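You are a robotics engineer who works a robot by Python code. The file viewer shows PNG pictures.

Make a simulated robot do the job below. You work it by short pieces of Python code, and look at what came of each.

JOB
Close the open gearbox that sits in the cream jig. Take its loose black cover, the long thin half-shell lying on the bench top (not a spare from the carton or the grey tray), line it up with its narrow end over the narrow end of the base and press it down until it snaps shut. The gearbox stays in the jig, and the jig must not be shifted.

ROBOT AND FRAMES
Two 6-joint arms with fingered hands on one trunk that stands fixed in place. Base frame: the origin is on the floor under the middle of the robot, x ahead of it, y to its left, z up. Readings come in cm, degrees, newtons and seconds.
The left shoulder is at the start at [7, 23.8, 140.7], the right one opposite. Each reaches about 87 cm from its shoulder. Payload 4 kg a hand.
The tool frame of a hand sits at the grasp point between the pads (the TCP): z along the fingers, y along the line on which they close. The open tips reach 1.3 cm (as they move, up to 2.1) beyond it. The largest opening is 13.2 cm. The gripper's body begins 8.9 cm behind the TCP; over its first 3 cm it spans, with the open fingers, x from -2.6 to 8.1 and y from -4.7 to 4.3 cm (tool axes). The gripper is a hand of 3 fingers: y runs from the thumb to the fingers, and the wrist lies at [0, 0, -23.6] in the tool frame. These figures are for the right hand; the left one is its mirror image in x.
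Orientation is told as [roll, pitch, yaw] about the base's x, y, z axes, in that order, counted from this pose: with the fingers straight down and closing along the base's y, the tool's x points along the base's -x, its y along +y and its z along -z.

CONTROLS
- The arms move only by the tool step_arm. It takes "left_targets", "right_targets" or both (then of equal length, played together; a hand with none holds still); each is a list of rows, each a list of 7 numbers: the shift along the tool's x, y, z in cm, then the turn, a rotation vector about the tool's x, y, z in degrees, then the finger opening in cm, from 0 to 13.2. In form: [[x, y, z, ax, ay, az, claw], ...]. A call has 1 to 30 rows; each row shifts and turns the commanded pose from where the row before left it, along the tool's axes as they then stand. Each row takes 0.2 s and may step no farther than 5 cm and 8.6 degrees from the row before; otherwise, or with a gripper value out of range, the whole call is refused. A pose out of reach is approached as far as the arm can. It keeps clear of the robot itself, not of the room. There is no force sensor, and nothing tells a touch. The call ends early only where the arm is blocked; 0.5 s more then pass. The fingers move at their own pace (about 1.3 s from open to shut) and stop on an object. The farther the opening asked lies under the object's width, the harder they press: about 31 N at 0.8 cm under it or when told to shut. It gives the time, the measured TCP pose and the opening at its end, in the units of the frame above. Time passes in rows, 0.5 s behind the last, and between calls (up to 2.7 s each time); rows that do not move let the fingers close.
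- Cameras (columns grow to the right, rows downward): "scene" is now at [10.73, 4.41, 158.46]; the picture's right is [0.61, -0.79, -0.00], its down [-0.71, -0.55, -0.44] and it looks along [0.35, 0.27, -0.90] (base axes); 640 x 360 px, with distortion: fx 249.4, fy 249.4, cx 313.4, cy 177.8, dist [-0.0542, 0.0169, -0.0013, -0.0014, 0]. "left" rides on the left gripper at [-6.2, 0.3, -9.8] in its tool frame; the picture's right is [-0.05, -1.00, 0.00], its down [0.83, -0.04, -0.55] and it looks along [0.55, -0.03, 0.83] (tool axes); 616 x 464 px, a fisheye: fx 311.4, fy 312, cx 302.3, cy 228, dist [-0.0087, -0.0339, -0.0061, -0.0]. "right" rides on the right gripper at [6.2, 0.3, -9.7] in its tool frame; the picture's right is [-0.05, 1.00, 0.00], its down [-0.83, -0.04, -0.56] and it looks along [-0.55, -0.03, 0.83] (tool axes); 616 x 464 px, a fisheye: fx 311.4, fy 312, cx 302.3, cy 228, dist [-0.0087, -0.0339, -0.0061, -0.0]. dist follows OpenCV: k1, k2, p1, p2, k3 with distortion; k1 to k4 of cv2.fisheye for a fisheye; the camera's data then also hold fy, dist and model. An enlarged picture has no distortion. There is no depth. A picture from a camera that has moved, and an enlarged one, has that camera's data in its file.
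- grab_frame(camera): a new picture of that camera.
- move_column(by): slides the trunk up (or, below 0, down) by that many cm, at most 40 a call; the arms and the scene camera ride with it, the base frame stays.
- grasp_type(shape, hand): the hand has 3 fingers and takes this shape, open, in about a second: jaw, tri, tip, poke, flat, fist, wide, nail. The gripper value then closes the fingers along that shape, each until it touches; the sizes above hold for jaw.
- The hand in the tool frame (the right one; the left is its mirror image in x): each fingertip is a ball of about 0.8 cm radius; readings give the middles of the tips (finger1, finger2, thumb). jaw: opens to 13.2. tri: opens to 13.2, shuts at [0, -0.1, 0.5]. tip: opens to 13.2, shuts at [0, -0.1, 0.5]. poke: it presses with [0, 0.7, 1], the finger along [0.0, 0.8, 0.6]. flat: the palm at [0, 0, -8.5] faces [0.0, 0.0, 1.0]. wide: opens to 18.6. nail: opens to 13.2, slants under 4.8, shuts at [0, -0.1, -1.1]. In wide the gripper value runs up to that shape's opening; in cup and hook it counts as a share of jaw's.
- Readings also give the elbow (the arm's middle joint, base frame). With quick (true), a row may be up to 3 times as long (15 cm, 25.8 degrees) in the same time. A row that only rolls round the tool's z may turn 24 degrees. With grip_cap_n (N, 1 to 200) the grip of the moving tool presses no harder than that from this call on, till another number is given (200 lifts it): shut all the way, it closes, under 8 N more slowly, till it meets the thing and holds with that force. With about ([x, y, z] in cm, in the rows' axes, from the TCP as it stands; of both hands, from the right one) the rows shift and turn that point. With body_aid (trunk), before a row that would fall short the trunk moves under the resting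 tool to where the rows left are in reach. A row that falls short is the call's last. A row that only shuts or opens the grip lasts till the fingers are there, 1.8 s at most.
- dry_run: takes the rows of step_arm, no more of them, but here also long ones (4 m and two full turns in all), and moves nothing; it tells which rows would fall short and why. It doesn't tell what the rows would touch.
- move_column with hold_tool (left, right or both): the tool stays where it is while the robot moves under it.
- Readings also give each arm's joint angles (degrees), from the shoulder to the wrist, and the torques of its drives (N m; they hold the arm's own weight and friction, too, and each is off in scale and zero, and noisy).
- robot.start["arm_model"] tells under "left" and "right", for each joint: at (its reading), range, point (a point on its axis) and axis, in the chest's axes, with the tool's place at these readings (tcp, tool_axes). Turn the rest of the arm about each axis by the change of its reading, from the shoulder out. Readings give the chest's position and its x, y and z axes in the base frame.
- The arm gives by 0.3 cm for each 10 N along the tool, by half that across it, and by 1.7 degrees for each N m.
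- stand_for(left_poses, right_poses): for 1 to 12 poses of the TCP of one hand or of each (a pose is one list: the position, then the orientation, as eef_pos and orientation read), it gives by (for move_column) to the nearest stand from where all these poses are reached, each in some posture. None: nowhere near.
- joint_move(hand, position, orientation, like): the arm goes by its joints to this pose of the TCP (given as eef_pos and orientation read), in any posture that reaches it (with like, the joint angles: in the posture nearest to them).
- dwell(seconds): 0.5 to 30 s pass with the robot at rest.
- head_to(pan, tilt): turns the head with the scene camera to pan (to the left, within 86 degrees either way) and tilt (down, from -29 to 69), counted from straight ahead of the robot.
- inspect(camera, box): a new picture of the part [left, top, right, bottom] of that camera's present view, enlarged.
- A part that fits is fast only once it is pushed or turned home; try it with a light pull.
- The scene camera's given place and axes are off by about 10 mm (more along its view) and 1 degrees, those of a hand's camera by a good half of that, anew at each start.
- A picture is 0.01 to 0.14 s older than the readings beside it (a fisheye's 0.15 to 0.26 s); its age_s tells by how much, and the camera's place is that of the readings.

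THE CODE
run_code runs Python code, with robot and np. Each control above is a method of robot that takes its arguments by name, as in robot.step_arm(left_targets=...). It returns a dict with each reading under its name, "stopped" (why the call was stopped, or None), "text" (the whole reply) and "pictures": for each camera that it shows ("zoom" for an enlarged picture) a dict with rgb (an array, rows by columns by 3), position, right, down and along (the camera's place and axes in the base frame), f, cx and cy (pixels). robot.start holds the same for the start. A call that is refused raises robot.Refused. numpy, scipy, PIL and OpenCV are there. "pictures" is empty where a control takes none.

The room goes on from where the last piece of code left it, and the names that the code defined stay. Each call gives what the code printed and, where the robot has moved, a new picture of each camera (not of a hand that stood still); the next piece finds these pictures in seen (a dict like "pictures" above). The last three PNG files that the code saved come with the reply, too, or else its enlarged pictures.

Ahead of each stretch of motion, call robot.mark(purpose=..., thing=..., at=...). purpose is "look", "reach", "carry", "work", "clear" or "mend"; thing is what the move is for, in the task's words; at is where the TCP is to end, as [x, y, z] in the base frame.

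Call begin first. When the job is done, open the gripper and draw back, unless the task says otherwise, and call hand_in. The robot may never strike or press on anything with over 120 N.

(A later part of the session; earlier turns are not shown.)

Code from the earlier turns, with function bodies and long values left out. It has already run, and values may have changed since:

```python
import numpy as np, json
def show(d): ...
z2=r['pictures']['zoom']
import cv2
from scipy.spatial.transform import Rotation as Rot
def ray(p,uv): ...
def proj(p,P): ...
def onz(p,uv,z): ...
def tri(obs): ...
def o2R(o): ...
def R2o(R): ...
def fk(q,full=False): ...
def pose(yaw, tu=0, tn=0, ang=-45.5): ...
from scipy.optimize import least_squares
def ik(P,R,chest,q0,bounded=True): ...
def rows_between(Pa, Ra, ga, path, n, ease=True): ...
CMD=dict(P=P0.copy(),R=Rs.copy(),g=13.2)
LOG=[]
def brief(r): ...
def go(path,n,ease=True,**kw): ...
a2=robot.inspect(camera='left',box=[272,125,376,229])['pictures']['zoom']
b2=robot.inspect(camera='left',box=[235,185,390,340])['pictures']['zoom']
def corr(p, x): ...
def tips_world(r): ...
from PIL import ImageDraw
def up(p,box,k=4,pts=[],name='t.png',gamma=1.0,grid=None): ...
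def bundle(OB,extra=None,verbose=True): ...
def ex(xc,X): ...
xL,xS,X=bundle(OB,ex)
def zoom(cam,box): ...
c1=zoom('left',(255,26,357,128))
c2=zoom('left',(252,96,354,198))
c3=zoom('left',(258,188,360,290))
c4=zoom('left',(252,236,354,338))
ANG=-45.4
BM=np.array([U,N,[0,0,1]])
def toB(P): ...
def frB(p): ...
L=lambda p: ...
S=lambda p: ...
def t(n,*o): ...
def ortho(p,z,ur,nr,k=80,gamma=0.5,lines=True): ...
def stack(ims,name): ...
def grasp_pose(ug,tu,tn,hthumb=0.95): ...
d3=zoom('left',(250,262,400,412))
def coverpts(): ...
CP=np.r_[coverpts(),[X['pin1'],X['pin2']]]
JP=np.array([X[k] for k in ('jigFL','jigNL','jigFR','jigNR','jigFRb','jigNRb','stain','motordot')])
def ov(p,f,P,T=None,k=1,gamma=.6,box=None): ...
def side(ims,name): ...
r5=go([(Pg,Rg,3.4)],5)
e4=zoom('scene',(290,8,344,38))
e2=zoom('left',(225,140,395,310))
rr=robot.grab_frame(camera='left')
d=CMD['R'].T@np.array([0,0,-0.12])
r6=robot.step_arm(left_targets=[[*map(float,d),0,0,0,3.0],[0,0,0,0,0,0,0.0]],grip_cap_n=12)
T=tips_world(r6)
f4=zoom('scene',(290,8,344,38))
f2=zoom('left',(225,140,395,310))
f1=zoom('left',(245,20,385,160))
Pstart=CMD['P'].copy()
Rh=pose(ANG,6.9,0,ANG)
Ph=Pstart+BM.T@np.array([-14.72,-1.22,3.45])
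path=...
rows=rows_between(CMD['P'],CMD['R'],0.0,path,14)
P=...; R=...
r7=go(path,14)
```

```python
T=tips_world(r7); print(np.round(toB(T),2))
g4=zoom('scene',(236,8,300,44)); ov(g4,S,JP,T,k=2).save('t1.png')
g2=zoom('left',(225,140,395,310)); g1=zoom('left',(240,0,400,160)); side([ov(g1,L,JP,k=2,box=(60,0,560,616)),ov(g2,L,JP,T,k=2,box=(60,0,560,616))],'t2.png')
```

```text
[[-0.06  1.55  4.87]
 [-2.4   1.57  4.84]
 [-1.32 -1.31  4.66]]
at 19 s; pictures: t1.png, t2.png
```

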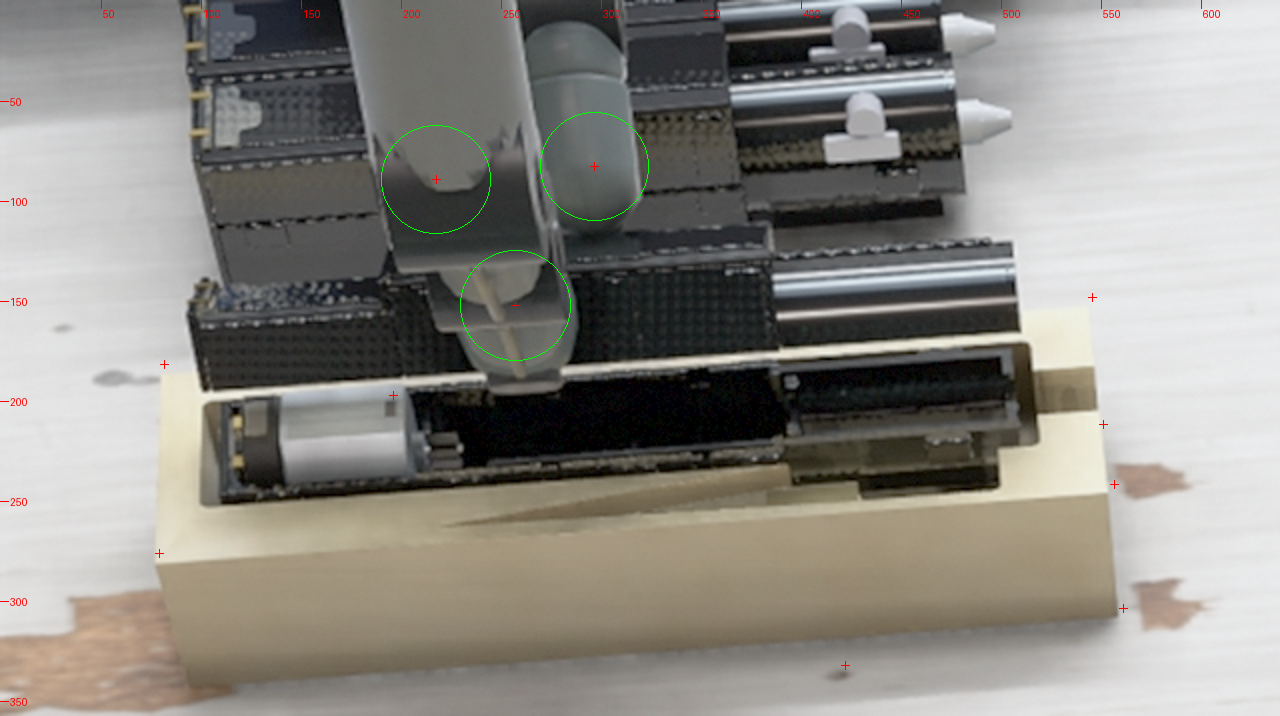

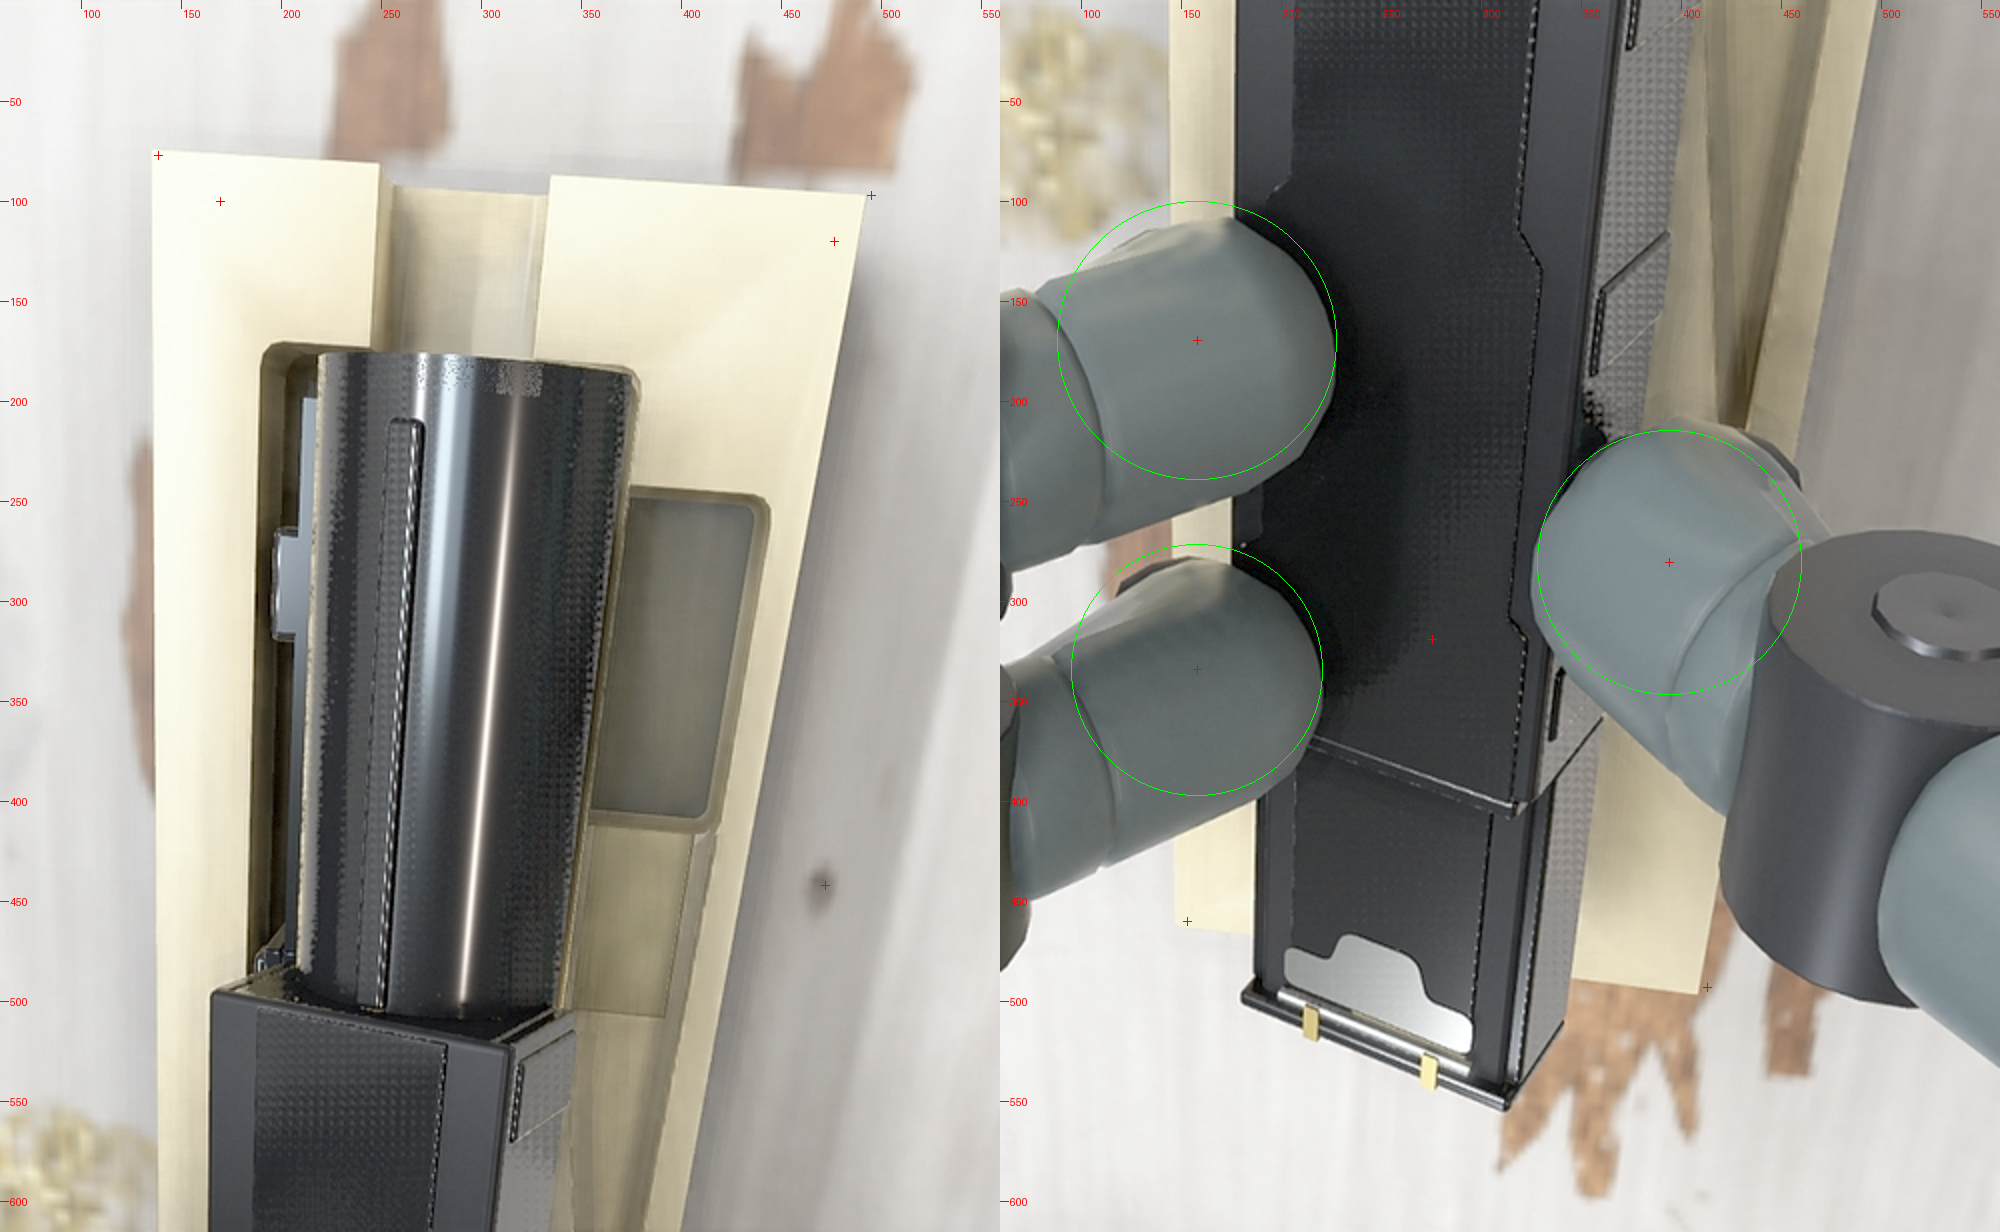

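```python
# cover model from the views on the bench
def m(p,uv,z): return toB(onz(L(p),uv,74.2+z))
raw={'TF':m(c1,(221.5,364),1.2),'TN':m(c1,(373.5,374),1.2),'BN':m(c1,(381.5,367.5),.08),'BF':m(c1,(244,354),.08),'PF':m(c1,(249.5,369),1.22),'PN':m(c1,(346,377.5),1.22),
'rib':m(c1,(313.2,96),1.1),'n1Fi':m(c2,(250,59),1.22),'n1Fo':m(c2,(237.5,71.5),1.22),'n1Ni':m(c2,(365.5,65.5),1.22),'n1No':m(c2,(376.5,82),1.22),
'n2Fi':m(c2,(233,256),1.22),'n2Fo':m(c2,(220.5,263),1.22),'n2Ni':m(c2,(364,268.5),1.22),'n2No':m(c2,(373,275),1.22),
'pin1':m(c2,(250.5,544),1.06),'pin2':m(c2,(317.5,551.5),1.06),'WF':m(c2,(209,545),1.04),'WN':m(c2,(360.5,561.5),1.04),'tipF':m(c1,(255,65),.08),'tipN':m(c1,(394.5,74),.08)}
a=np.arctan2((raw['TF'][1]+raw['TN'][1]-raw['WF'][1]-raw['WN'][1]),(raw['TF'][0]+raw['TN'][0]-raw['WF'][0]-raw['WN'][0])); print('yaw',np.degrees(a))
Rz=Rot.from_euler('z',-a).as_matrix(); w0=(raw['WF']+raw['WN'])/2; w0[2]=0.08
CM={k:Rz@(v-w0) for k,v in raw.items()}
Lc=(CM['tipF'][0]+CM['tipN'][0])/2; print('len',Lc)
for k in CM: CM[k]=CM[k]-[Lc/2,0,0]; print(k,np.round(CM[k],3))
```

```text
yaw 0.6052033803918483
len 12.142872659739481
TF [2.446 1.126 1.12 ]
TN [ 2.468 -1.126  1.12 ]
BN [ 2.437 -1.148 -0.   ]
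BF [ 2.478  0.983 -0.   ]
PF [2.411 0.703 1.14 ]
PN [ 2.397 -0.729  1.14 ]
rib [ 5.732 -0.019  1.02 ]
n1Fi [0.709 0.721 1.14 ]
n1Fo [0.55  0.874 1.14 ]
n1Ni [ 0.747 -0.723  1.14 ]
n1No [ 0.567 -0.874  1.14 ]
n2Fi [-1.749  0.862  1.14 ]
n2Fo [-1.857  1.027  1.14 ]
n2Ni [-1.748 -0.885  1.14 ]
n2No [-1.822 -1.01   1.14 ]
pin1 [-5.974  0.505  0.98 ]
pin2 [-5.975 -0.487  0.98 ]
WF [-6.075  1.125  0.96 ]
WN [-6.068 -1.125  0.96 ]
tipF [ 6.078  0.954 -0.   ]
tipN [ 6.065 -1.001 -0.   ]
at 19 s; pictures: none, as the robot has not moved
```

```python
for f_,n_ in [('TF','TN'),('PF','PN'),('n1Fi','n1Ni'),('n1Fo','n1No'),('n2Fi','n2Ni'),('n2Fo','n2No'),('pin1','pin2'),('WF','WN'),('tipF','tipN')]:
    v=(CM[f_]+CM[n_]*[1,-1,1])/2; CM[f_]=v; CM[n_]=v*[1,-1,1]
CM['rib'][1]=0; CM['BN']=np.array([2.45,-1.13,0]); CM['BF']=np.array([2.45,1.13,0]); CM['WNb']=np.array([-6.07,-1.125,0]); CM['WFb']=np.array([-6.07,1.125,0])
JM={k:toB(X[k]) for k in ('jigFL','jigNL','jigFR','jigNR','jigFRb','jigNRb','stain','motordot')}
JM['jigNLb']=np.array([-7.15,-2.285,0.0])
def fitpose(cobs,jobs,x0=(0,0.3,3.3,0,0,0),verbose=True):
    # cobs / jobs: (cam,pic,name,uv); unknown: cover pose in jig frame, one correction for each camera
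    def f(x):
        Rc=Rot.from_euler('xyz',x[3:6],degrees=True).as_matrix()
        xc={'L':xL+x[6:12],'S':xS+x[12:18]}; cache={}
        res=[x[6:9]/0.12,x[9:12]/0.25,x[12:15]/0.15,x[15:18]/0.2]
        for obs,isc in ((cobs,1),(jobs,0)):
            for c,p,n,uv in obs:
                if id(p) not in cache: cache[id(p)]=corr(p,xc[c])
                P=x[:3]+Rc@CM[n] if isc else JM[n]
                res.append((proj(cache[id(p)],frB(P))-uv)/1.2)
        return np.concatenate(res)
    o=least_squares(f,np.r_[x0,np.zeros(12)],loss='soft_l1')
    sd=np.sqrt(np.diag(np.linalg.inv(o.jac.T@o.jac)))
    if verbose:
        print('cover u n z roll pitch yaw',np.round(o.x[:6],2),'sd',np.round(sd[:6],2)); print('dL',np.round(o.x[6:12],2),'dS',np.round(o.x[12:],2))
        print({c+n:np.round(o.fun[12+2*i:14+2*i]*1.2,1).tolist() for i,(c,p,n,uv) in enumerate(cobs+jobs)})
    return o.x
cobs=[('L',g1,'TF',(166,496.5)),('L',g1,'TN',(315,524)),('L',g1,'BN',(347.5,507.5)),('L',g1,'PF',(189,504)),('L',g1,'PN',(283.5,522)),('L',g1,'rib',(263.5,210)),
('L',g2,'n1Ni',(320,115.5)),('L',g2,'n1No',(331,133.5)),('L',g2,'n2Ni',(315,309.5)),('L',g2,'n2No',(323.5,319)),('L',g2,'pin1',(215.5,512)),('L',g2,'pin2',(274,536)),('L',g2,'WF',(181,499.5)),('L',g2,'WN',(314,555)),('L',g2,'WNb',(341.5,512)),
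('S',g4,'WN',(94.5,158)),('S',g4,'WNb',(100.5,195)),('S',g4,'TN',(386.5,133)),('S',g4,'BN',(389.5,173.5)),('S',g4,'TF',(385,112)),('S',g4,'tipN',(510,165.5))]
jobs=[('L',g1,'jigFR',(135.5,74.5)),('L',g1,'jigNR',(492.5,97)),('L',g1,'stain',(470,445)),('L',g2,'jigFL',(147,462.5)),('L',g2,'jigNL',(408.5,497)),
('S',g4,'jigFL',(80.5,188)),('S',g4,'jigNL',(77.5,281)),('S',g4,'jigFR',(543.5,153.5)),('S',g4,'jigNR',(553,245)),('S',g4,'jigNRb',(558,307.5)),('S',g4,'stain',(418.5,337)),('S',g4,'motordot',(195,204))]
xg=fitpose(cobs,jobs)
Rc=Rot.from_euler('xyz',xg[3:6],degrees=True).as_matrix()
print('tips in cover frame',np.round((toB(tips_world(r7))-xg[:3])@Rc,2))
print('lowest edge',[np.round(xg[:3]+Rc@CM[k],2) for k in ('BF','BN','WFb','WNb')])
```

```text
cover u n z roll pitch yaw [  0.03  -0.04   3.38 -20.28   0.2    0.26] sd [0.01 0.02 0.02 0.58 0.19 0.12]
dL [ 0.08 -0.07  0.07 -0.08  0.03 -0.23] dS [ 0.05  0.06 -0.16  0.06 -0.01  0.09]
{'LTF': [-0.3, -2.1], 'LTN': [-0.6, -0.2], 'LBN': [-1.8, -0.9], 'LPF': [1.4, -0.3], 'LPN': [1.2, 0.6], 'Lrib': [-5.7, 0.1], 'Ln1Ni': [0.7, 1.3], 'Ln1No': [0.8, 0.8], 'Ln2Ni': [0.4, -1.1], 'Ln2No': [1.9, -0.9], 'Lpin1': [0.2, -0.9], 'Lpin2': [0.3, -0.5], 'LWF': [-0.4, 0.5], 'LWN': [-1.2, 0.3], 'LWNb': [-1.5, 2.9], 'SWN': [-1.7, -0.3], 'SWNb': [0.0, 0.3], 'STN': [-2.4, -2.6], 'SBN': [0.0, 0.9], 'STF': [-0.3, 1.9], 'StipN': [1.1, -1.1], 'LjigFR': [-1.0, 1.0], 'LjigNR': [1.2, 0.2], 'Lstain': [-0.1, -1.0], 'LjigFL': [0.2, 0.3], 'LjigNL': [-0.2, 0.0], 'SjigFL': [0.0, -0.9], 'SjigNL': [0.4, 0.6], 'SjigFR': [-0.6, -0.1], 'SjigNR': [1.0, 1.6], 'SjigNRb': [0.5, 0.7], 'Sstain': [1.6, -0.0], 'Smotordot': [-0.4, -1.4]}
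tips in cover frame [[-0.09  0.97  1.95]
 [-2.43  1.01  1.92]
 [-1.36 -1.63  0.76]]
lowest edge [array([2.48, 1.03, 2.98]), array([ 2.49, -1.09,  3.76]), array([-6.04,  0.99,  3.01]), array([-6.03, -1.12,  3.79])]
at 19 s; pictures: none, as the robot has not moved
```

```python
def viewfit(cam,obs):
    x0={'L':xL,'S':xS}[cam]
    def f(x):
        return np.concatenate([x[:3]/0.12,x[3:]/0.25]+[(proj(corr(p,x0+x),frB(JM[n]))-uv)/1.0 for p,n,uv in obs])
    o=least_squares(f,np.zeros(6)); print(np.round(o.x,2),np.round(o.fun[6:],1)); return x0+o.x
xd=viewfit('L',[(d3,'jigFR',(151.5,93)),(d3,'jigNR',(418,134)),(d3,'jigFRb',(172,19.5)),(d3,'jigNRb',(415.5,55.5)),(d3,'jigFL',(130,503)),(d3,'jigNL',(312,537)),(d3,'stain',(418.5,216))])
xb=viewfit('L',[(c3,'jigFR',(160.5,112)),(c3,'jigNR',(493.5,155)),(c3,'jigFRb',(186,46.5)),(c3,'jigNRb',(499,86.5)),(c4,'jigFL',(176,498.5)),(c4,'jigNL',(420,538.5))])
xa=viewfit('L',[(a2,'jigFL',(200,566)),(a2,'jigNL',(358,586)),(a2,'jigFR',(240,71)),(a2,'jigNR',(428,90)),(a2,'stain',(439,236))])
xz=viewfit('S',[(z2,'jigFL',(77,127)),(z2,'jigNL',(79,243)),(z2,'jigFR',(535,87)),(z2,'jigNR',(546,203)),(z2,'stain',(412,279))])
t('tip far',(corr(d3,xd),(208,157.5)),(corr(c3,xb),(230.5,203)),(corr(a2,xa),(277,127)))
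t('tip near',(corr(d3,xd),(315.5,175)),(corr(c3,xb),(367.5,222)),(corr(a2,xa),(357,136)))
t('wide far',(corr(d3,xd),(167.5,494)),(corr(c4,xb),(225.5,475)))
t('wide near',(corr(d3,xd),(260,510.5)),(corr(c4,xb),(348,494)))
def ortho2(p,z):
    I=ortho(p,z,(-7.5,7.5),(-1.5,2.0),110); d=ImageDraw.Draw(I)
    def px(u,n): return ((u+7.5)*110,(2.0-n)*110)
    for u,n in [(-6.07,1.125),(-6.07,-1.125),(2.45,1.125),(2.45,-1.125),(6.07,.98),(6.07,-.98)]:
        x,y=px(u+BU,n+BN_); d.ellipse([x-3,y-3,x+3,y+3],outline='lime')
    return I
BU,BN_=-0.12,0.28
stack([ortho2(p,2.06) for p in (corr(a2,xa),corr(b2,xb),corr(d3,xd),corr(z2,xz),corr(g4,xS+xg[12:]))],'t1.png')
```

```text
[-0.03 -0.1  -0.08 -0.05 -0.06 -0.08] [-0.3  0.7 -0.1 -0.1  0.5 -0.8 -0.4  0.2 -0.   0.4 -0.3  0.1  0.6 -0.6]
[-0.01 -0.04  0.05  0.06  0.03 -0.07] [-1.   0.4  0.1 -0.9  1.1  0.2  0.   0.3  0.2  0.3 -0.4 -0.4]
[ 0.02  0.02 -0.   -0.08  0.04  0.04] [ 0.3  0.  -0.6  0.3  0.1  0.2 -0.   0.1  0.2 -0.6]
[ 0.02 -0.   -0.03  0.01 -0.01 -0.07] [-1.  -0.   0.1 -0.1 -0.7  0.8  0.9 -0.3  0.7 -0.4]
tip far [5.91 1.22 2.1 ] [0.03 0.01 0.03]
tip near [ 5.89 -0.72  2.1 ] [0.   0.01 0.01]
wide far [-6.17  1.36  2.07] [0.01 0.01]
wide near [-6.16 -0.89  2.07] [0.01 0.01]
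at 19 s; pictures: t1.png
```

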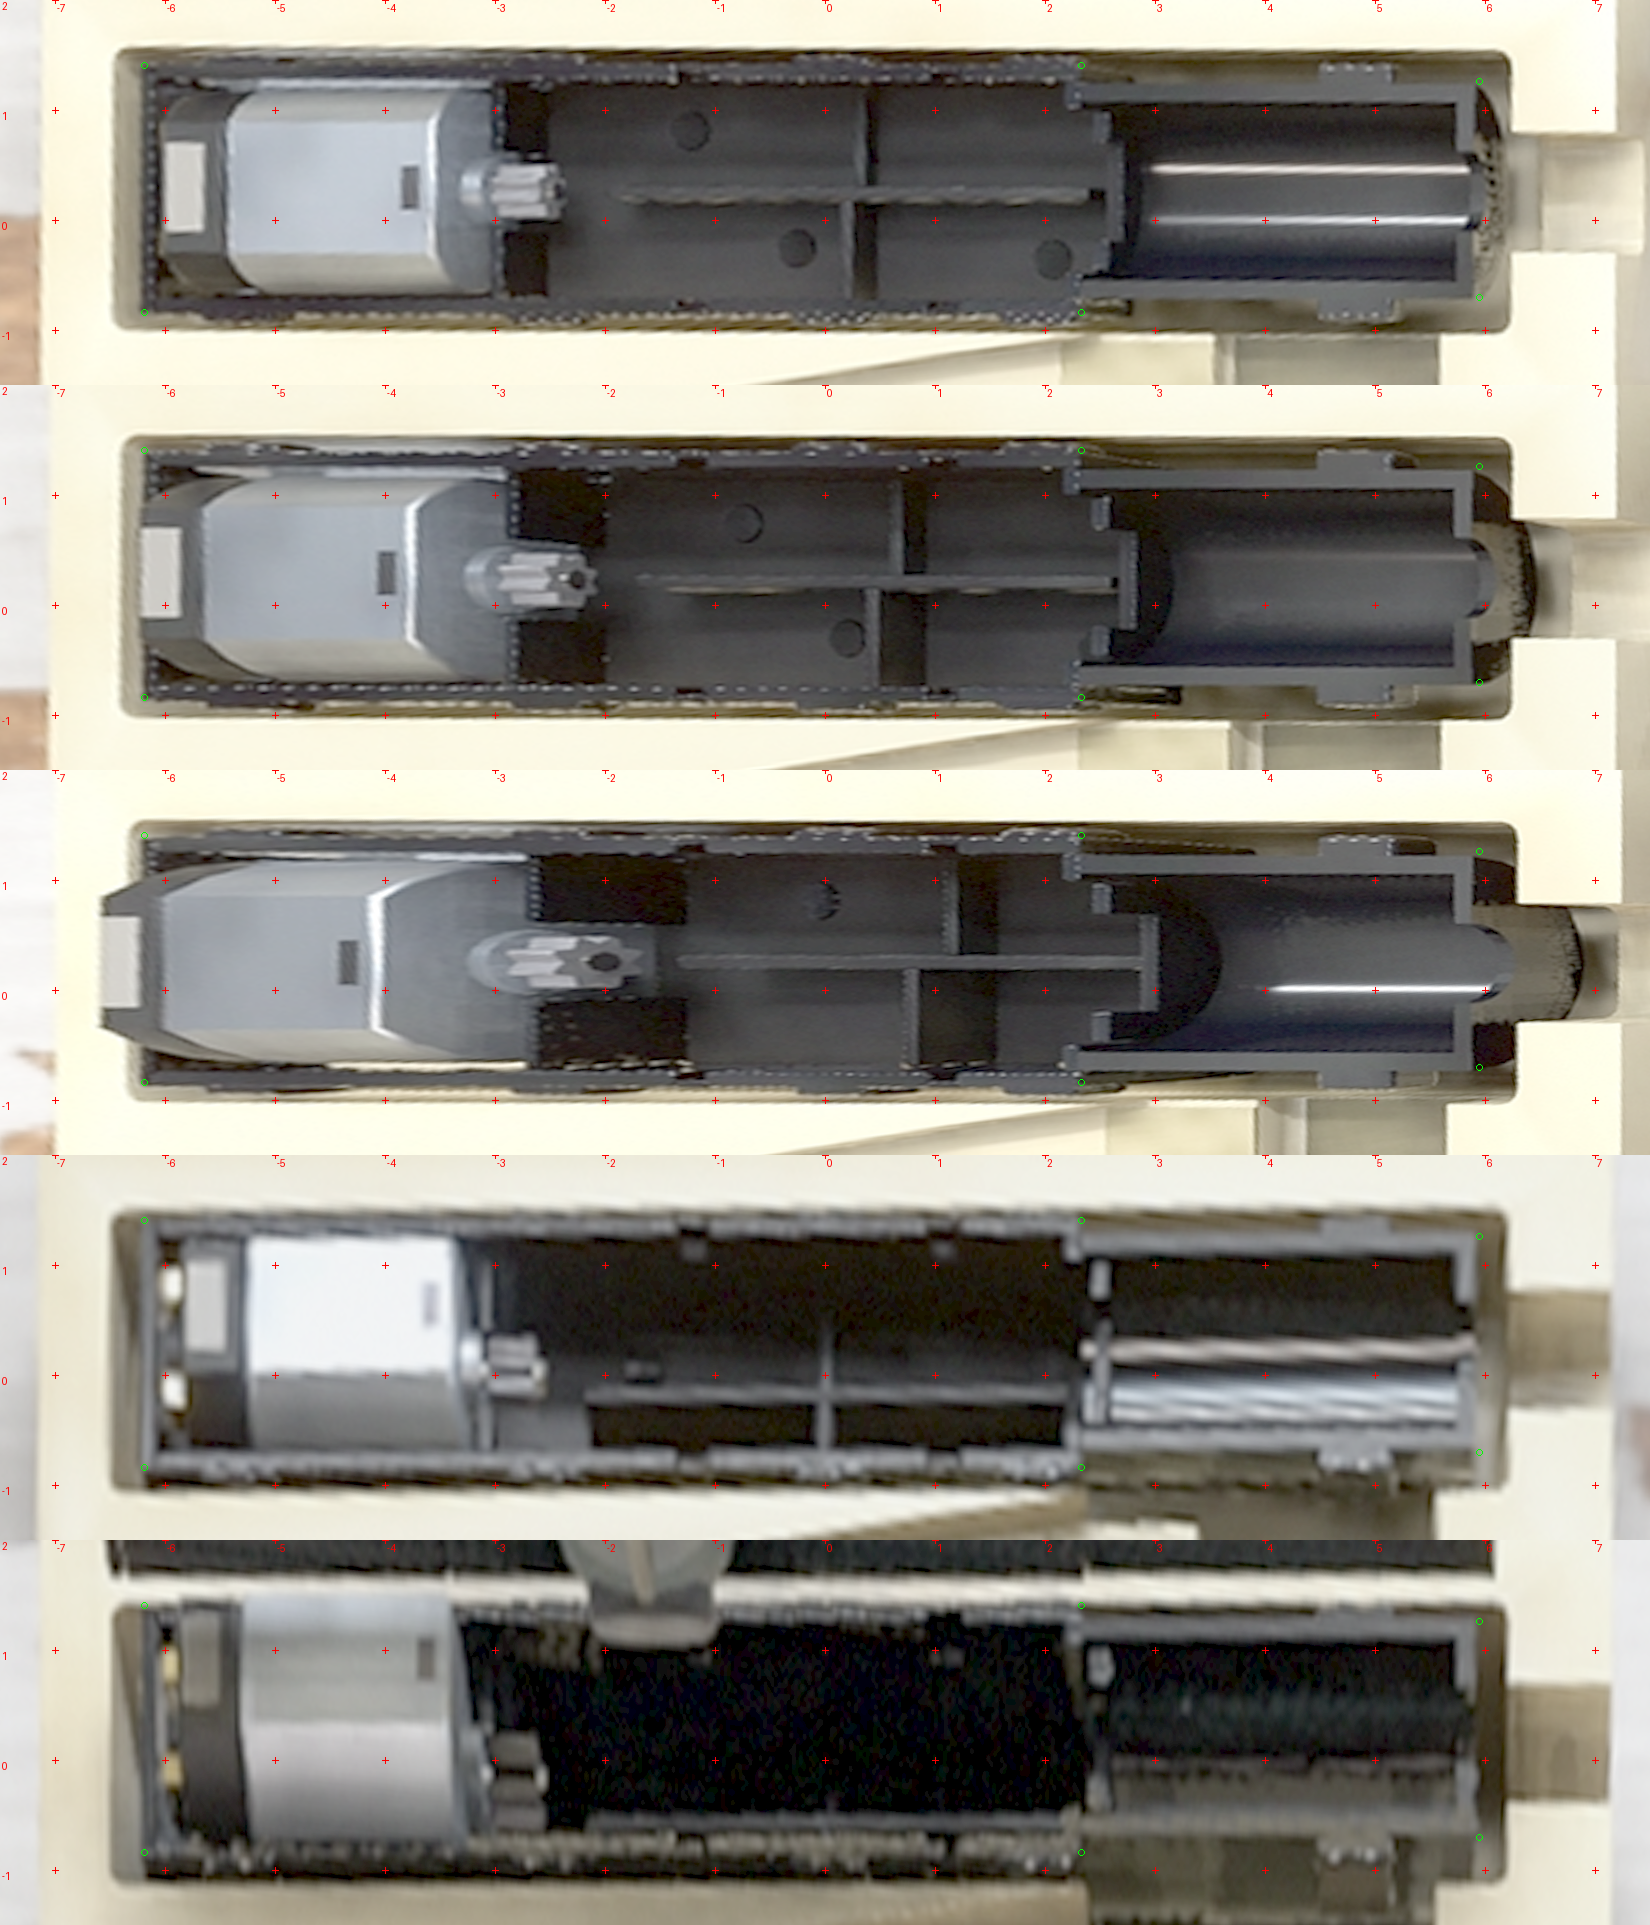

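```python
TGT=np.array([-0.14,0.245,2.085])
def plan(x,r,tgt,rot=(0,0,0.05)):
    Rc=Rot.from_euler('xyz',x[3:6],degrees=True).as_matrix(); Rt=Rot.from_euler('xyz',rot,degrees=True).as_matrix()
    D=BM.T@Rt@Rc.T@BM
    Mp=np.array(r['left_eef_pos'])
    Pn=frB(tgt)+D@(Mp-frB(x[:3]))
    return CMD['P']+(Pn-Mp), D@CMD['R']
Pn,Rn=plan(xg,r7,[TGT[0],TGT[1],3.1])
print(Pn,R2o(Rn),toB(Pn)-toB(CMD['P']))
rows=rows_between(CMD['P'],CMD['R'],0.0,[(Pn,Rn,0.0)],9)
print(robot.dry_run(left_targets=rows)['text'])
print(ik(Pn,Rn,np.array(r7['chest position']),r7['left_joint angles'],False))
robot.mark(purpose='carry',thing='loose black cover',at=[float(v) for v in Pn])
r8=go([(Pn,Rn,0.0)],9)
T=tips_world(r8); print(np.round(toB(T),2))
h4=zoom('scene',(236,8,300,44)); ov(h4,S,JP,T,k=2).save('t1.png')
h2=zoom('left',(225,140,395,310)); h1=zoom('left',(240,0,400,160)); side([ov(h1,L,JP,k=2,box=(60,0,560,616)),ov(h2,L,JP,T,k=2,box=(60,0,560,616))],'t2.png')
```

```text
[56.16137716 59.12763976 78.67771124] [ 27.18034386  -0.0947316  -45.66422886] [-0.1783168  -0.31054713 -0.40057703]
every row is in reach
left fingertips at the last pose, as now bent (base frame): [[58.1, 59.4, 79.1], [56.4, 61.1, 79.1], [55.3, 58.4, 78.0]]
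(array([ 28.56638605,  49.92078444,   0.        ,  87.55947813,
        31.09106308, -95.91004484,  37.07840267]), 2.7583073655694148e-14)
stopped None t 20.9 pos [55.9, 59.1, 78.86] ori [27.1, -0.2, -45.5] open 1.7
 tips [[-1.17, 1.59, 0.43], [1.17, 1.6, 0.48], [0.08, -1.28, 0.31]] 
 q [28.1, 50.9, 0.0, 88.7, 32.1, -96.3, 37.9] tau [11.39, 9.51, -0.04, 3.57, -0.51, 0.2, -0.1] chest [0.18, 0.25, 103.6]
 cmd [56.16 59.13 78.68] [ 27.18  -0.09 -45.66]
[[-0.46  1.29  5.01]
 [-2.8   1.32  4.96]
 [-1.71 -1.32  3.8 ]]
at 21 s; pictures: scene, left, t1.png, t2.png
```

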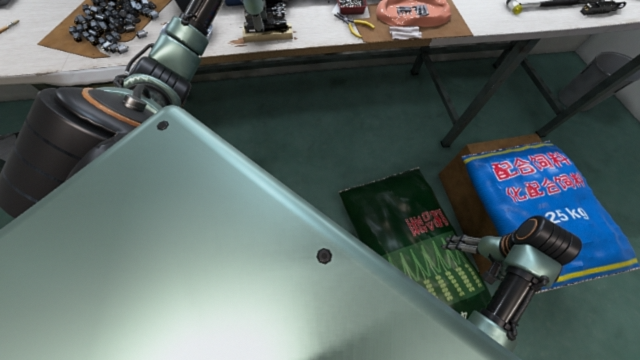

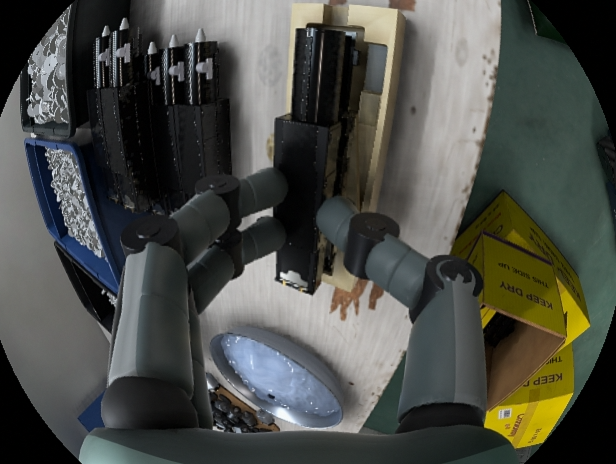

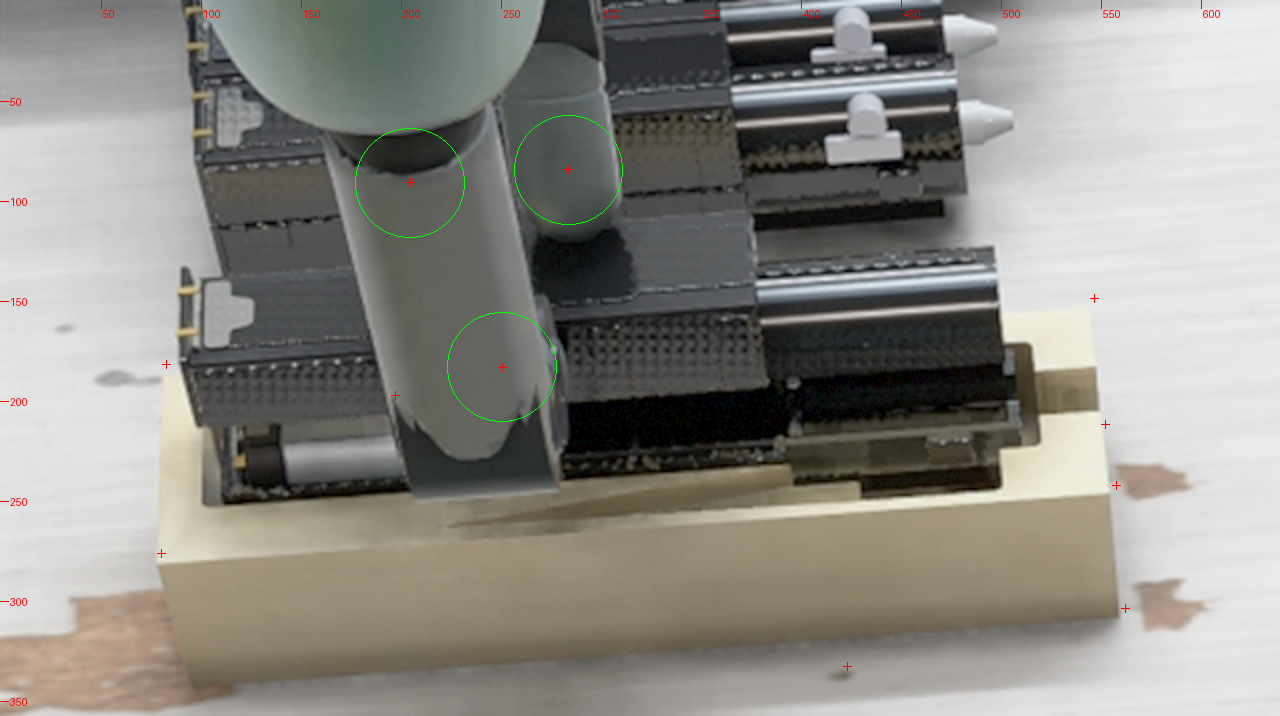

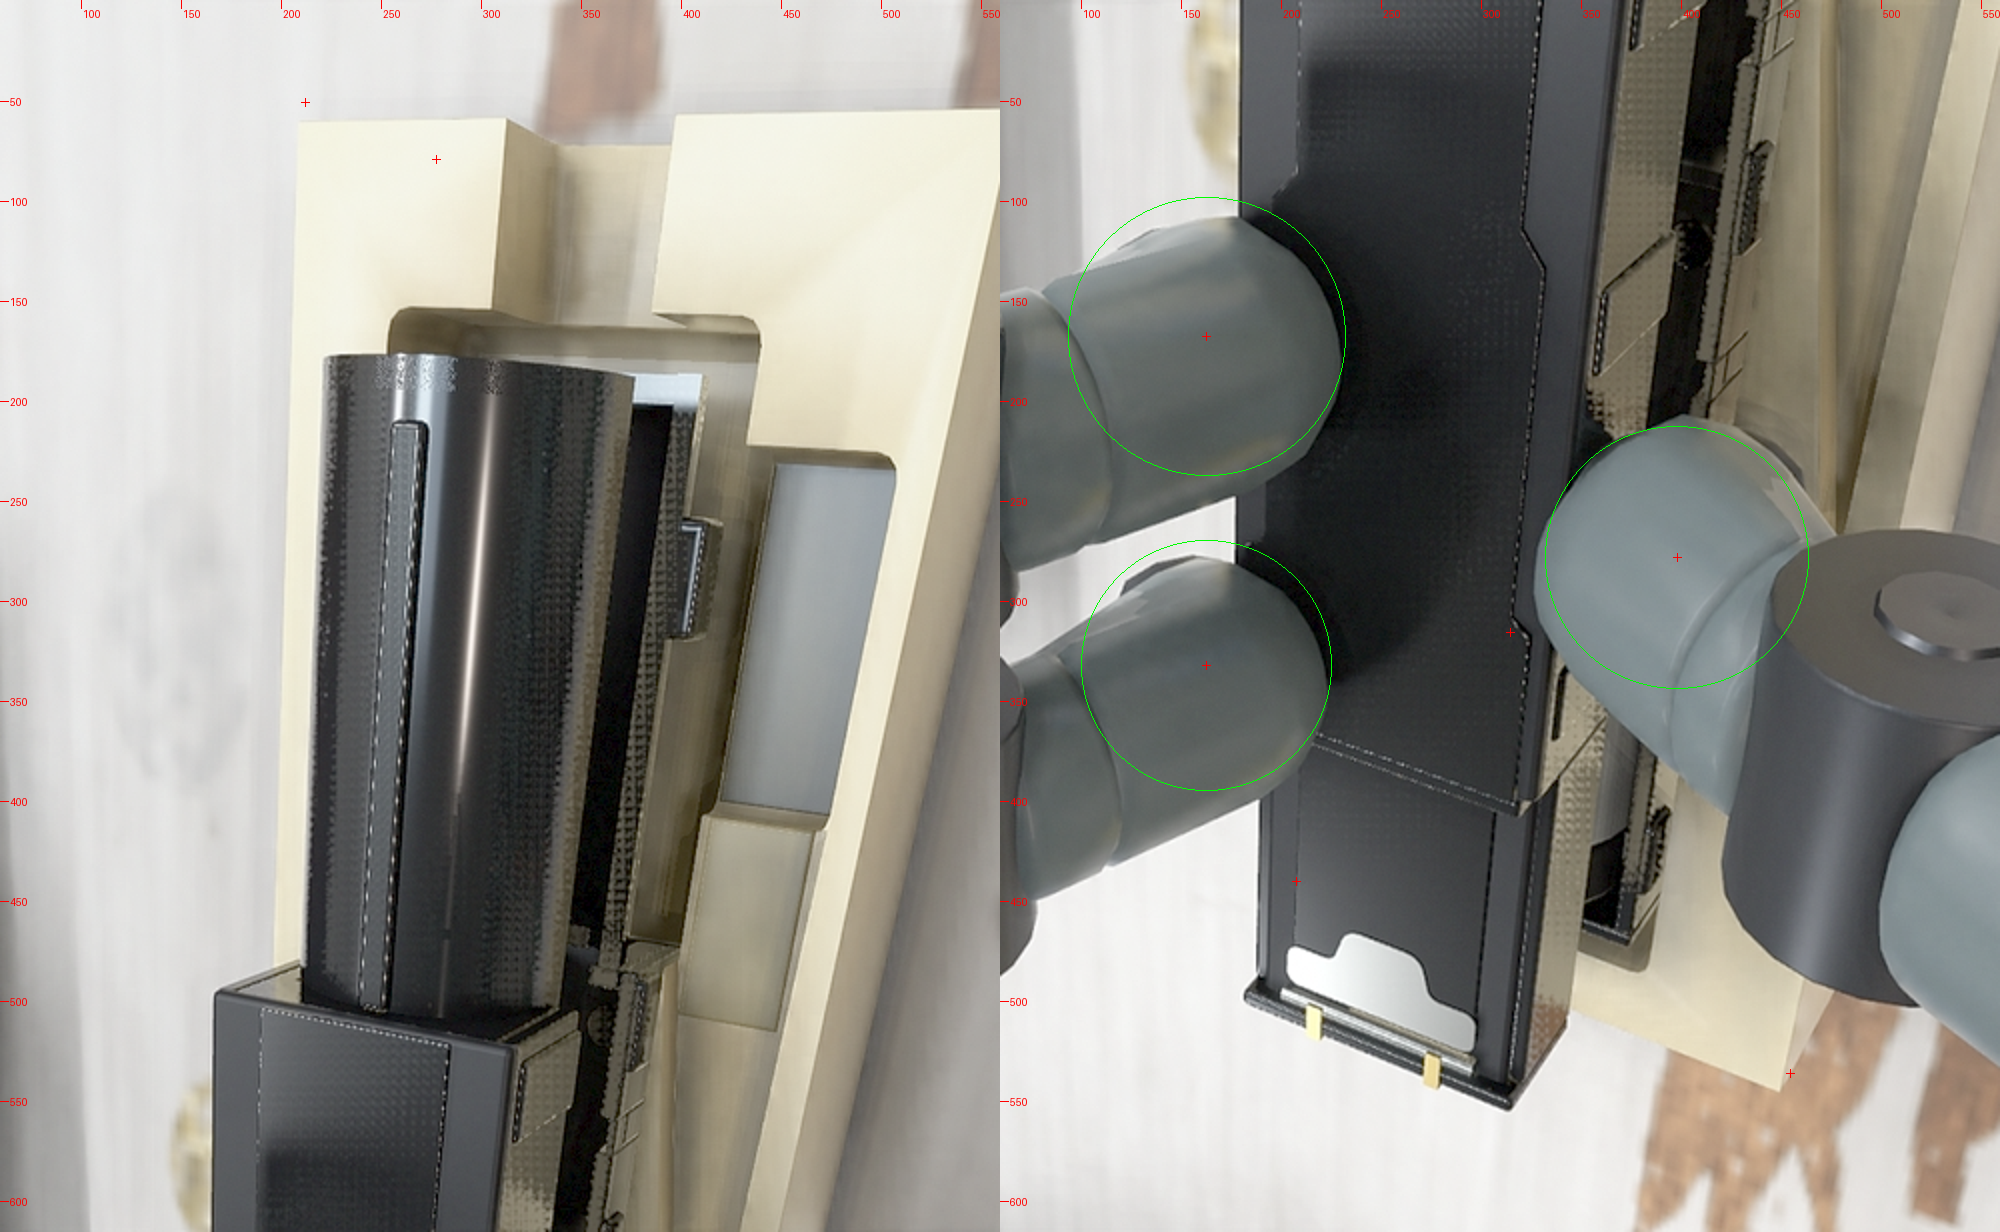

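```python
JM.update(btN=np.array([5.90,-0.72,2.09]),btF=np.array([5.90,1.22,2.09]),bwN=np.array([-6.17,-0.885,2.08]),bwF=np.array([-6.17,1.365,2.08]))
cobs=[('L',h1,'TF',(167.5,497)),('L',h1,'TN',(316.5,523.5)),('L',h1,'BN',(349.5,507)),('L',h1,'PF',(191.5,504.5)),('L',h1,'PN',(285.5,522.5)),('L',h1,'tipN',(377,188)),
('L',h2,'n1Ni',(321,115.5)),('L',h2,'n1No',(333,134)),('L',h2,'n2Ni',(316.5,309.5)),('L',h2,'n2No',(325,319)),('L',h2,'pin1',(217,511)),('L',h2,'pin2',(275.5,535.5)),('L',h2,'WF',(182.5,499)),('L',h2,'WN',(315.5,554.5)),('L',h2,'WNb',(343.5,513)),
('S',h4,'WF',(91.5,134)),('S',h4,'WN',(94.5,182)),('S',h4,'WNb',(98.5,213.5)),('S',h4,'TF',(375,105.5)),('S',h4,'TN',(379,154)),('S',h4,'BN',(383.5,192.5)),('S',h4,'tipN',(501.5,182)),('S',h4,'pin1',(93.5,145.5)),('S',h4,'pin2',(93.5,166))]
h5=zoom('left',(280,0,420,140))
jobs=[('L',h1,'jigFR',(209.5,60.5)),('L',h1,'btN',(411.5,187)),('L',h2,'jigNL',(450,545.5)),('L',h2,'bwN',(371,472)),
('S',h4,'jigFL',(81.5,188.5)),('S',h4,'jigNL',(78.5,281.5)),('S',h4,'jigFR',(544.5,154)),('S',h4,'jigNR',(554,245.5)),('S',h4,'jigNRb',(559,308)),('S',h4,'stain',(420,337.5))]
xh=fitpose(cobs,jobs)
up(h1,(480,0,616,140),5,[proj(corr(h1,xL+xh[6:12]),frB(JM['jigNR']))],'t1.png',0.7,20)
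print('err',np.round(xh[:3]-TGT,2))
Rc=Rot.from_euler('xyz',xh[3:6],degrees=True).as_matrix()
print('tips in cover frame',np.round((toB(tips_world(r8))-xh[:3])@Rc,2))
```

```text
cover u n z roll pitch yaw [-0.25  0.36  3.07 -0.02 -0.1   0.11] sd [0.01 0.02 0.03 0.53 0.22 0.15]
dL [ 0.06 -0.2   0.   -0.18  0.04 -0.19] dS [ 0.06  0.06 -0.18  0.05  0.01  0.06]
{'LTF': [0.4, -2.0], 'LTN': [-0.9, 0.8], 'LBN': [-2.6, 0.4], 'LPF': [0.9, -0.2], 'LPN': [0.6, 0.5], 'LtipN': [-1.8, -0.8], 'Ln1Ni': [1.5, 1.1], 'Ln1No': [0.5, 0.1], 'Ln2Ni': [0.4, -1.7], 'Ln2No': [1.9, -1.5], 'Lpin1': [0.3, -0.4], 'Lpin2': [0.1, -0.5], 'LWF': [-0.3, 0.6], 'LWN': [-1.5, 0.3], 'LWNb': [-2.3, 1.7], 'SWF': [-0.7, 0.4], 'SWN': [-4.7, -1.1], 'SWNb': [-0.3, -0.5], 'STF': [0.3, 2.3], 'STN': [-0.7, -0.1], 'SBN': [0.2, -0.9], 'StipN': [2.3, -2.6], 'Spin1': [0.1, 0.8], 'Spin2': [-0.3, 0.9], 'LjigFR': [-0.2, 0.2], 'LbtN': [-0.3, -0.1], 'LjigNL': [-0.8, 0.1], 'LbwN': [2.7, 0.5], 'SjigFL': [0.1, -1.3], 'SjigNL': [0.4, 0.1], 'SjigFR': [-0.7, -0.1], 'SjigNR': [0.9, 1.6], 'SjigNRb': [0.3, 0.6], 'Sstain': [0.9, -0.2]}
err [-0.11  0.11  0.99]
tips in cover frame [[-0.2   0.93  1.93]
 [-2.54  0.97  1.89]
 [-1.46 -1.68  0.73]]
at 21 s; pictures: t1.png
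```

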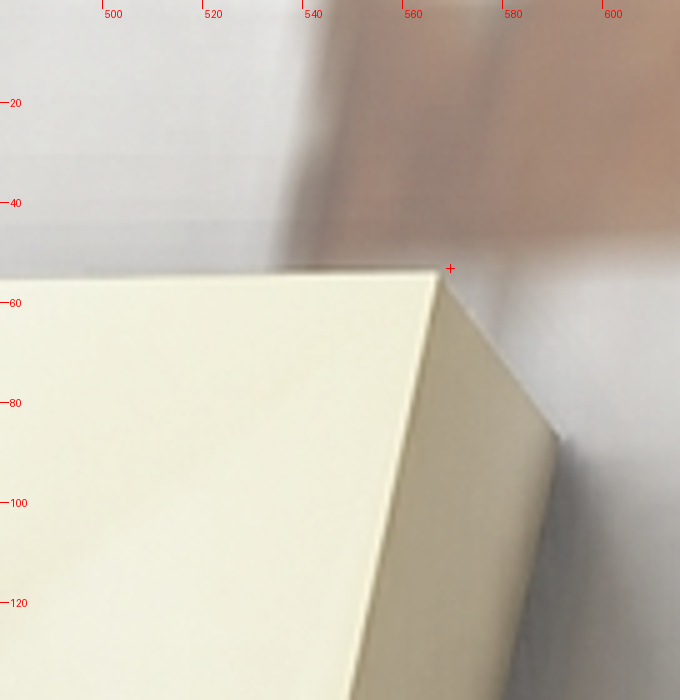

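```python
Pn=CMD['P']+BM.T@np.array([0.11,-0.11,-0.40])
robot.mark(purpose='carry',thing='loose black cover',at=[float(v) for v in Pn])
r9=go([(Pn,CMD['R'],0.0)],3)
print('moved',np.round(toB(r9['left_eef_pos'])-toB(r8['left_eef_pos']),2))
i4=zoom('scene',(236,8,300,44)); i2=zoom('left',(225,140,395,310)); i1=zoom('left',(240,0,400,160))
def track(p0,p1,uv,w=14,sr=45):
    a=cv2.cvtColor(p0['rgb'],cv2.COLOR_RGB2GRAY).astype(np.float32)**0.5; b=cv2.cvtColor(p1['rgb'],cv2.COLOR_RGB2GRAY).astype(np.float32)**0.5
    tp=cv2.getRectSubPix(a,(2*w+1,2*w+1),tuple(map(float,uv))); ar=cv2.getRectSubPix(b,(2*(w+sr)+1,2*(w+sr)+1),tuple(map(float,uv)))
    m_=cv2.matchTemplate(ar,tp,cv2.TM_CCOEFF_NORMED); y,x=np.unravel_index(m_.argmax(),m_.shape)
    def sub(l,c,r): 
        d=l-2*c+r; return 0 if d==0 else 0.5*(l-r)/d
    dx=sub(*m_[y,x-1:x+2]) if 0<x<2*sr else 0; dy=sub(*m_[y-1:y+2,x]) if 0<y<2*sr else 0
    return (uv[0]+x-sr+dx,uv[1]+y-sr+dy),float(m_.max())
def retrack(obs,mp,sr,thr=0.8):
    out=[]
    for c,p,n,uv in obs:
        q=mp[id(p)]; uv2,sc=track(p,q,uv,10 if c=='S' else 14,sr[c])
        print(c+n,np.round(np.array(uv2)-uv,1),round(sc,2),end='; ')
        if sc>thr: out.append((c,q,n,uv2))
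    print(); return out
mp={id(h1):i1,id(h2):i2,id(h4):i4}
jobs.append(('L',h1,'jigNR',(567.5,54)))
cobs_h,jobs_h=cobs,jobs
cobs_i=retrack(cobs_h,mp,{'L':6,'S':22}); jobs_i=retrack(jobs_h,mp,{'L':30,'S':4})
xi=fitpose(cobs_i,jobs_i,x0=xh[:6]); print('err',np.round(xi[:3]-TGT,2))
up(i4,(50,80,600,330),2,[o[3] for o in cobs_i+jobs_i if o[0]=='S'],'t1.png',.6)
side([up(i1,(120,0,616,616),2,[o[3] for o in cobs_i+jobs_i if o[1] is i1],None,.6),up(i2,(120,0,560,616),2,[o[3] for o in cobs_i+jobs_i if o[1] is i2],None,.6)],'t2.png')
```

```text
stopped None t 21.7 pos [55.9, 59.04, 78.53] ori [27.1, -0.2, -45.5] open 1.7
 tips [[-1.17, 1.59, 0.43], [1.17, 1.6, 0.48], [0.07, -1.38, 0.29]] 
 q [27.7, 50.8, 0.0, 88.9, 32.1, -96.1, 38.1] tau [10.49, 9.37, -0.09, 4.1, -0.44, 0.35, -0.08] chest [0.19, 0.25, 103.6]
 cmd [56.16 58.97 78.28] [ 27.18  -0.09 -45.66]
moved [ 0.04 -0.04 -0.33]
LTF [0. 0.] 1.0; LTN [-0.  0.] 1.0; LBN [-0.4  0.1] 0.63; LPF [-0.  0.] 1.0; LPN [ 0. -0.] 1.0; LtipN [0.  0.1] 0.93; Ln1Ni [ 0. -0.] 0.99; Ln1No [ 0. -0.] 0.99; Ln2Ni [ 0.1 -0. ] 1.0; Ln2No [ 0. -0.] 1.0; Lpin1 [-0.  0.] 0.98; Lpin2 [-0.  0.] 1.0; LWF [ 0. -0.] 1.0; LWN [0. 0.] 1.0; LWNb [0.1 0.2] 0.96; SWF [ 5.7 10.7] 0.97; SWN [ 5.8 10.7] 0.97; SWNb [ 4.8 10.1] 0.92; STF [-2.3 -0.4] 0.82; STN [ 4.9 10.5] 0.94; SBN [ 4.1 10.1] 0.91; StipN [  3.2 -15.7] 0.86; Spin1 [ 5.7 10.7] 0.96; Spin2 [ 5.8 10.8] 0.98; 
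LjigFR [-8.6  6.8] 0.86; LbtN [2.8 2. ] 0.75; LjigNL [-7.  11.1] 0.99; LbwN [-7.4 10.9] 0.96; SjigFL [4. 0.] 0.8; SjigNL [-0.3 -0. ] 1.0; SjigFR [-0.4 -0.1] 0.98; SjigNR [-0.2 -0.1] 1.0; SjigNRb [-0.3 -0.2] 1.0; Sstain [-0.3 -0.1] 1.0; LjigNR [-8.   7.7] 0.99; 
cover u n z roll pitch yaw [-0.17  0.3   2.9   0.22 -0.6   0.16] sd [0.02 0.02 0.03 0.55 0.27 0.16]
dL [ 0.03 -0.03 -0.26  0.13  0.1  -0.39] dS [ 0.07  0.09 -0.35 -0.   -0.07  0.19]
{'LTF': [-0.3, -1.6], 'LTN': [-1.2, 1.0], 'LPF': [0.4, 0.2], 'LPN': [0.3, 0.8], 'LtipN': [-2.8, -1.3], 'Ln1Ni': [1.2, 1.5], 'Ln1No': [0.4, 0.4], 'Ln2Ni': [0.5, -1.6], 'Ln2No': [2.1, -1.5], 'Lpin1': [0.7, -0.6], 'Lpin2': [0.6, -0.9], 'LWF': [0.0, 0.5], 'LWN': [-0.9, -0.2], 'LWNb': [-2.0, 0.8], 'SWF': [-1.5, -0.4], 'SWN': [-5.2, -1.5], 'SWNb': [0.4, -0.7], 'STF': [5.6, 9.2], 'STN': [-2.3, -3.7], 'SBN': [-0.3, -4.6], 'StipN': [2.1, 18.0], 'Spin1': [-0.6, 0.2], 'Spin2': [-1.0, 0.3], 'LjigFR': [-0.8, 0.4], 'LjigNL': [-3.2, 0.7], 'LbwN': [0.4, 0.6], 'SjigNL': [1.5, 1.2], 'SjigFR': [-0.7, -0.3], 'SjigNR': [0.8, 1.3], 'SjigNRb': [0.4, 0.3], 'Sstain': [1.5, -0.2], 'LjigNR': [0.5, -0.2]}
err [-0.03  0.05  0.81]
at 22 s; pictures: scene, t1.png, t2.png
```

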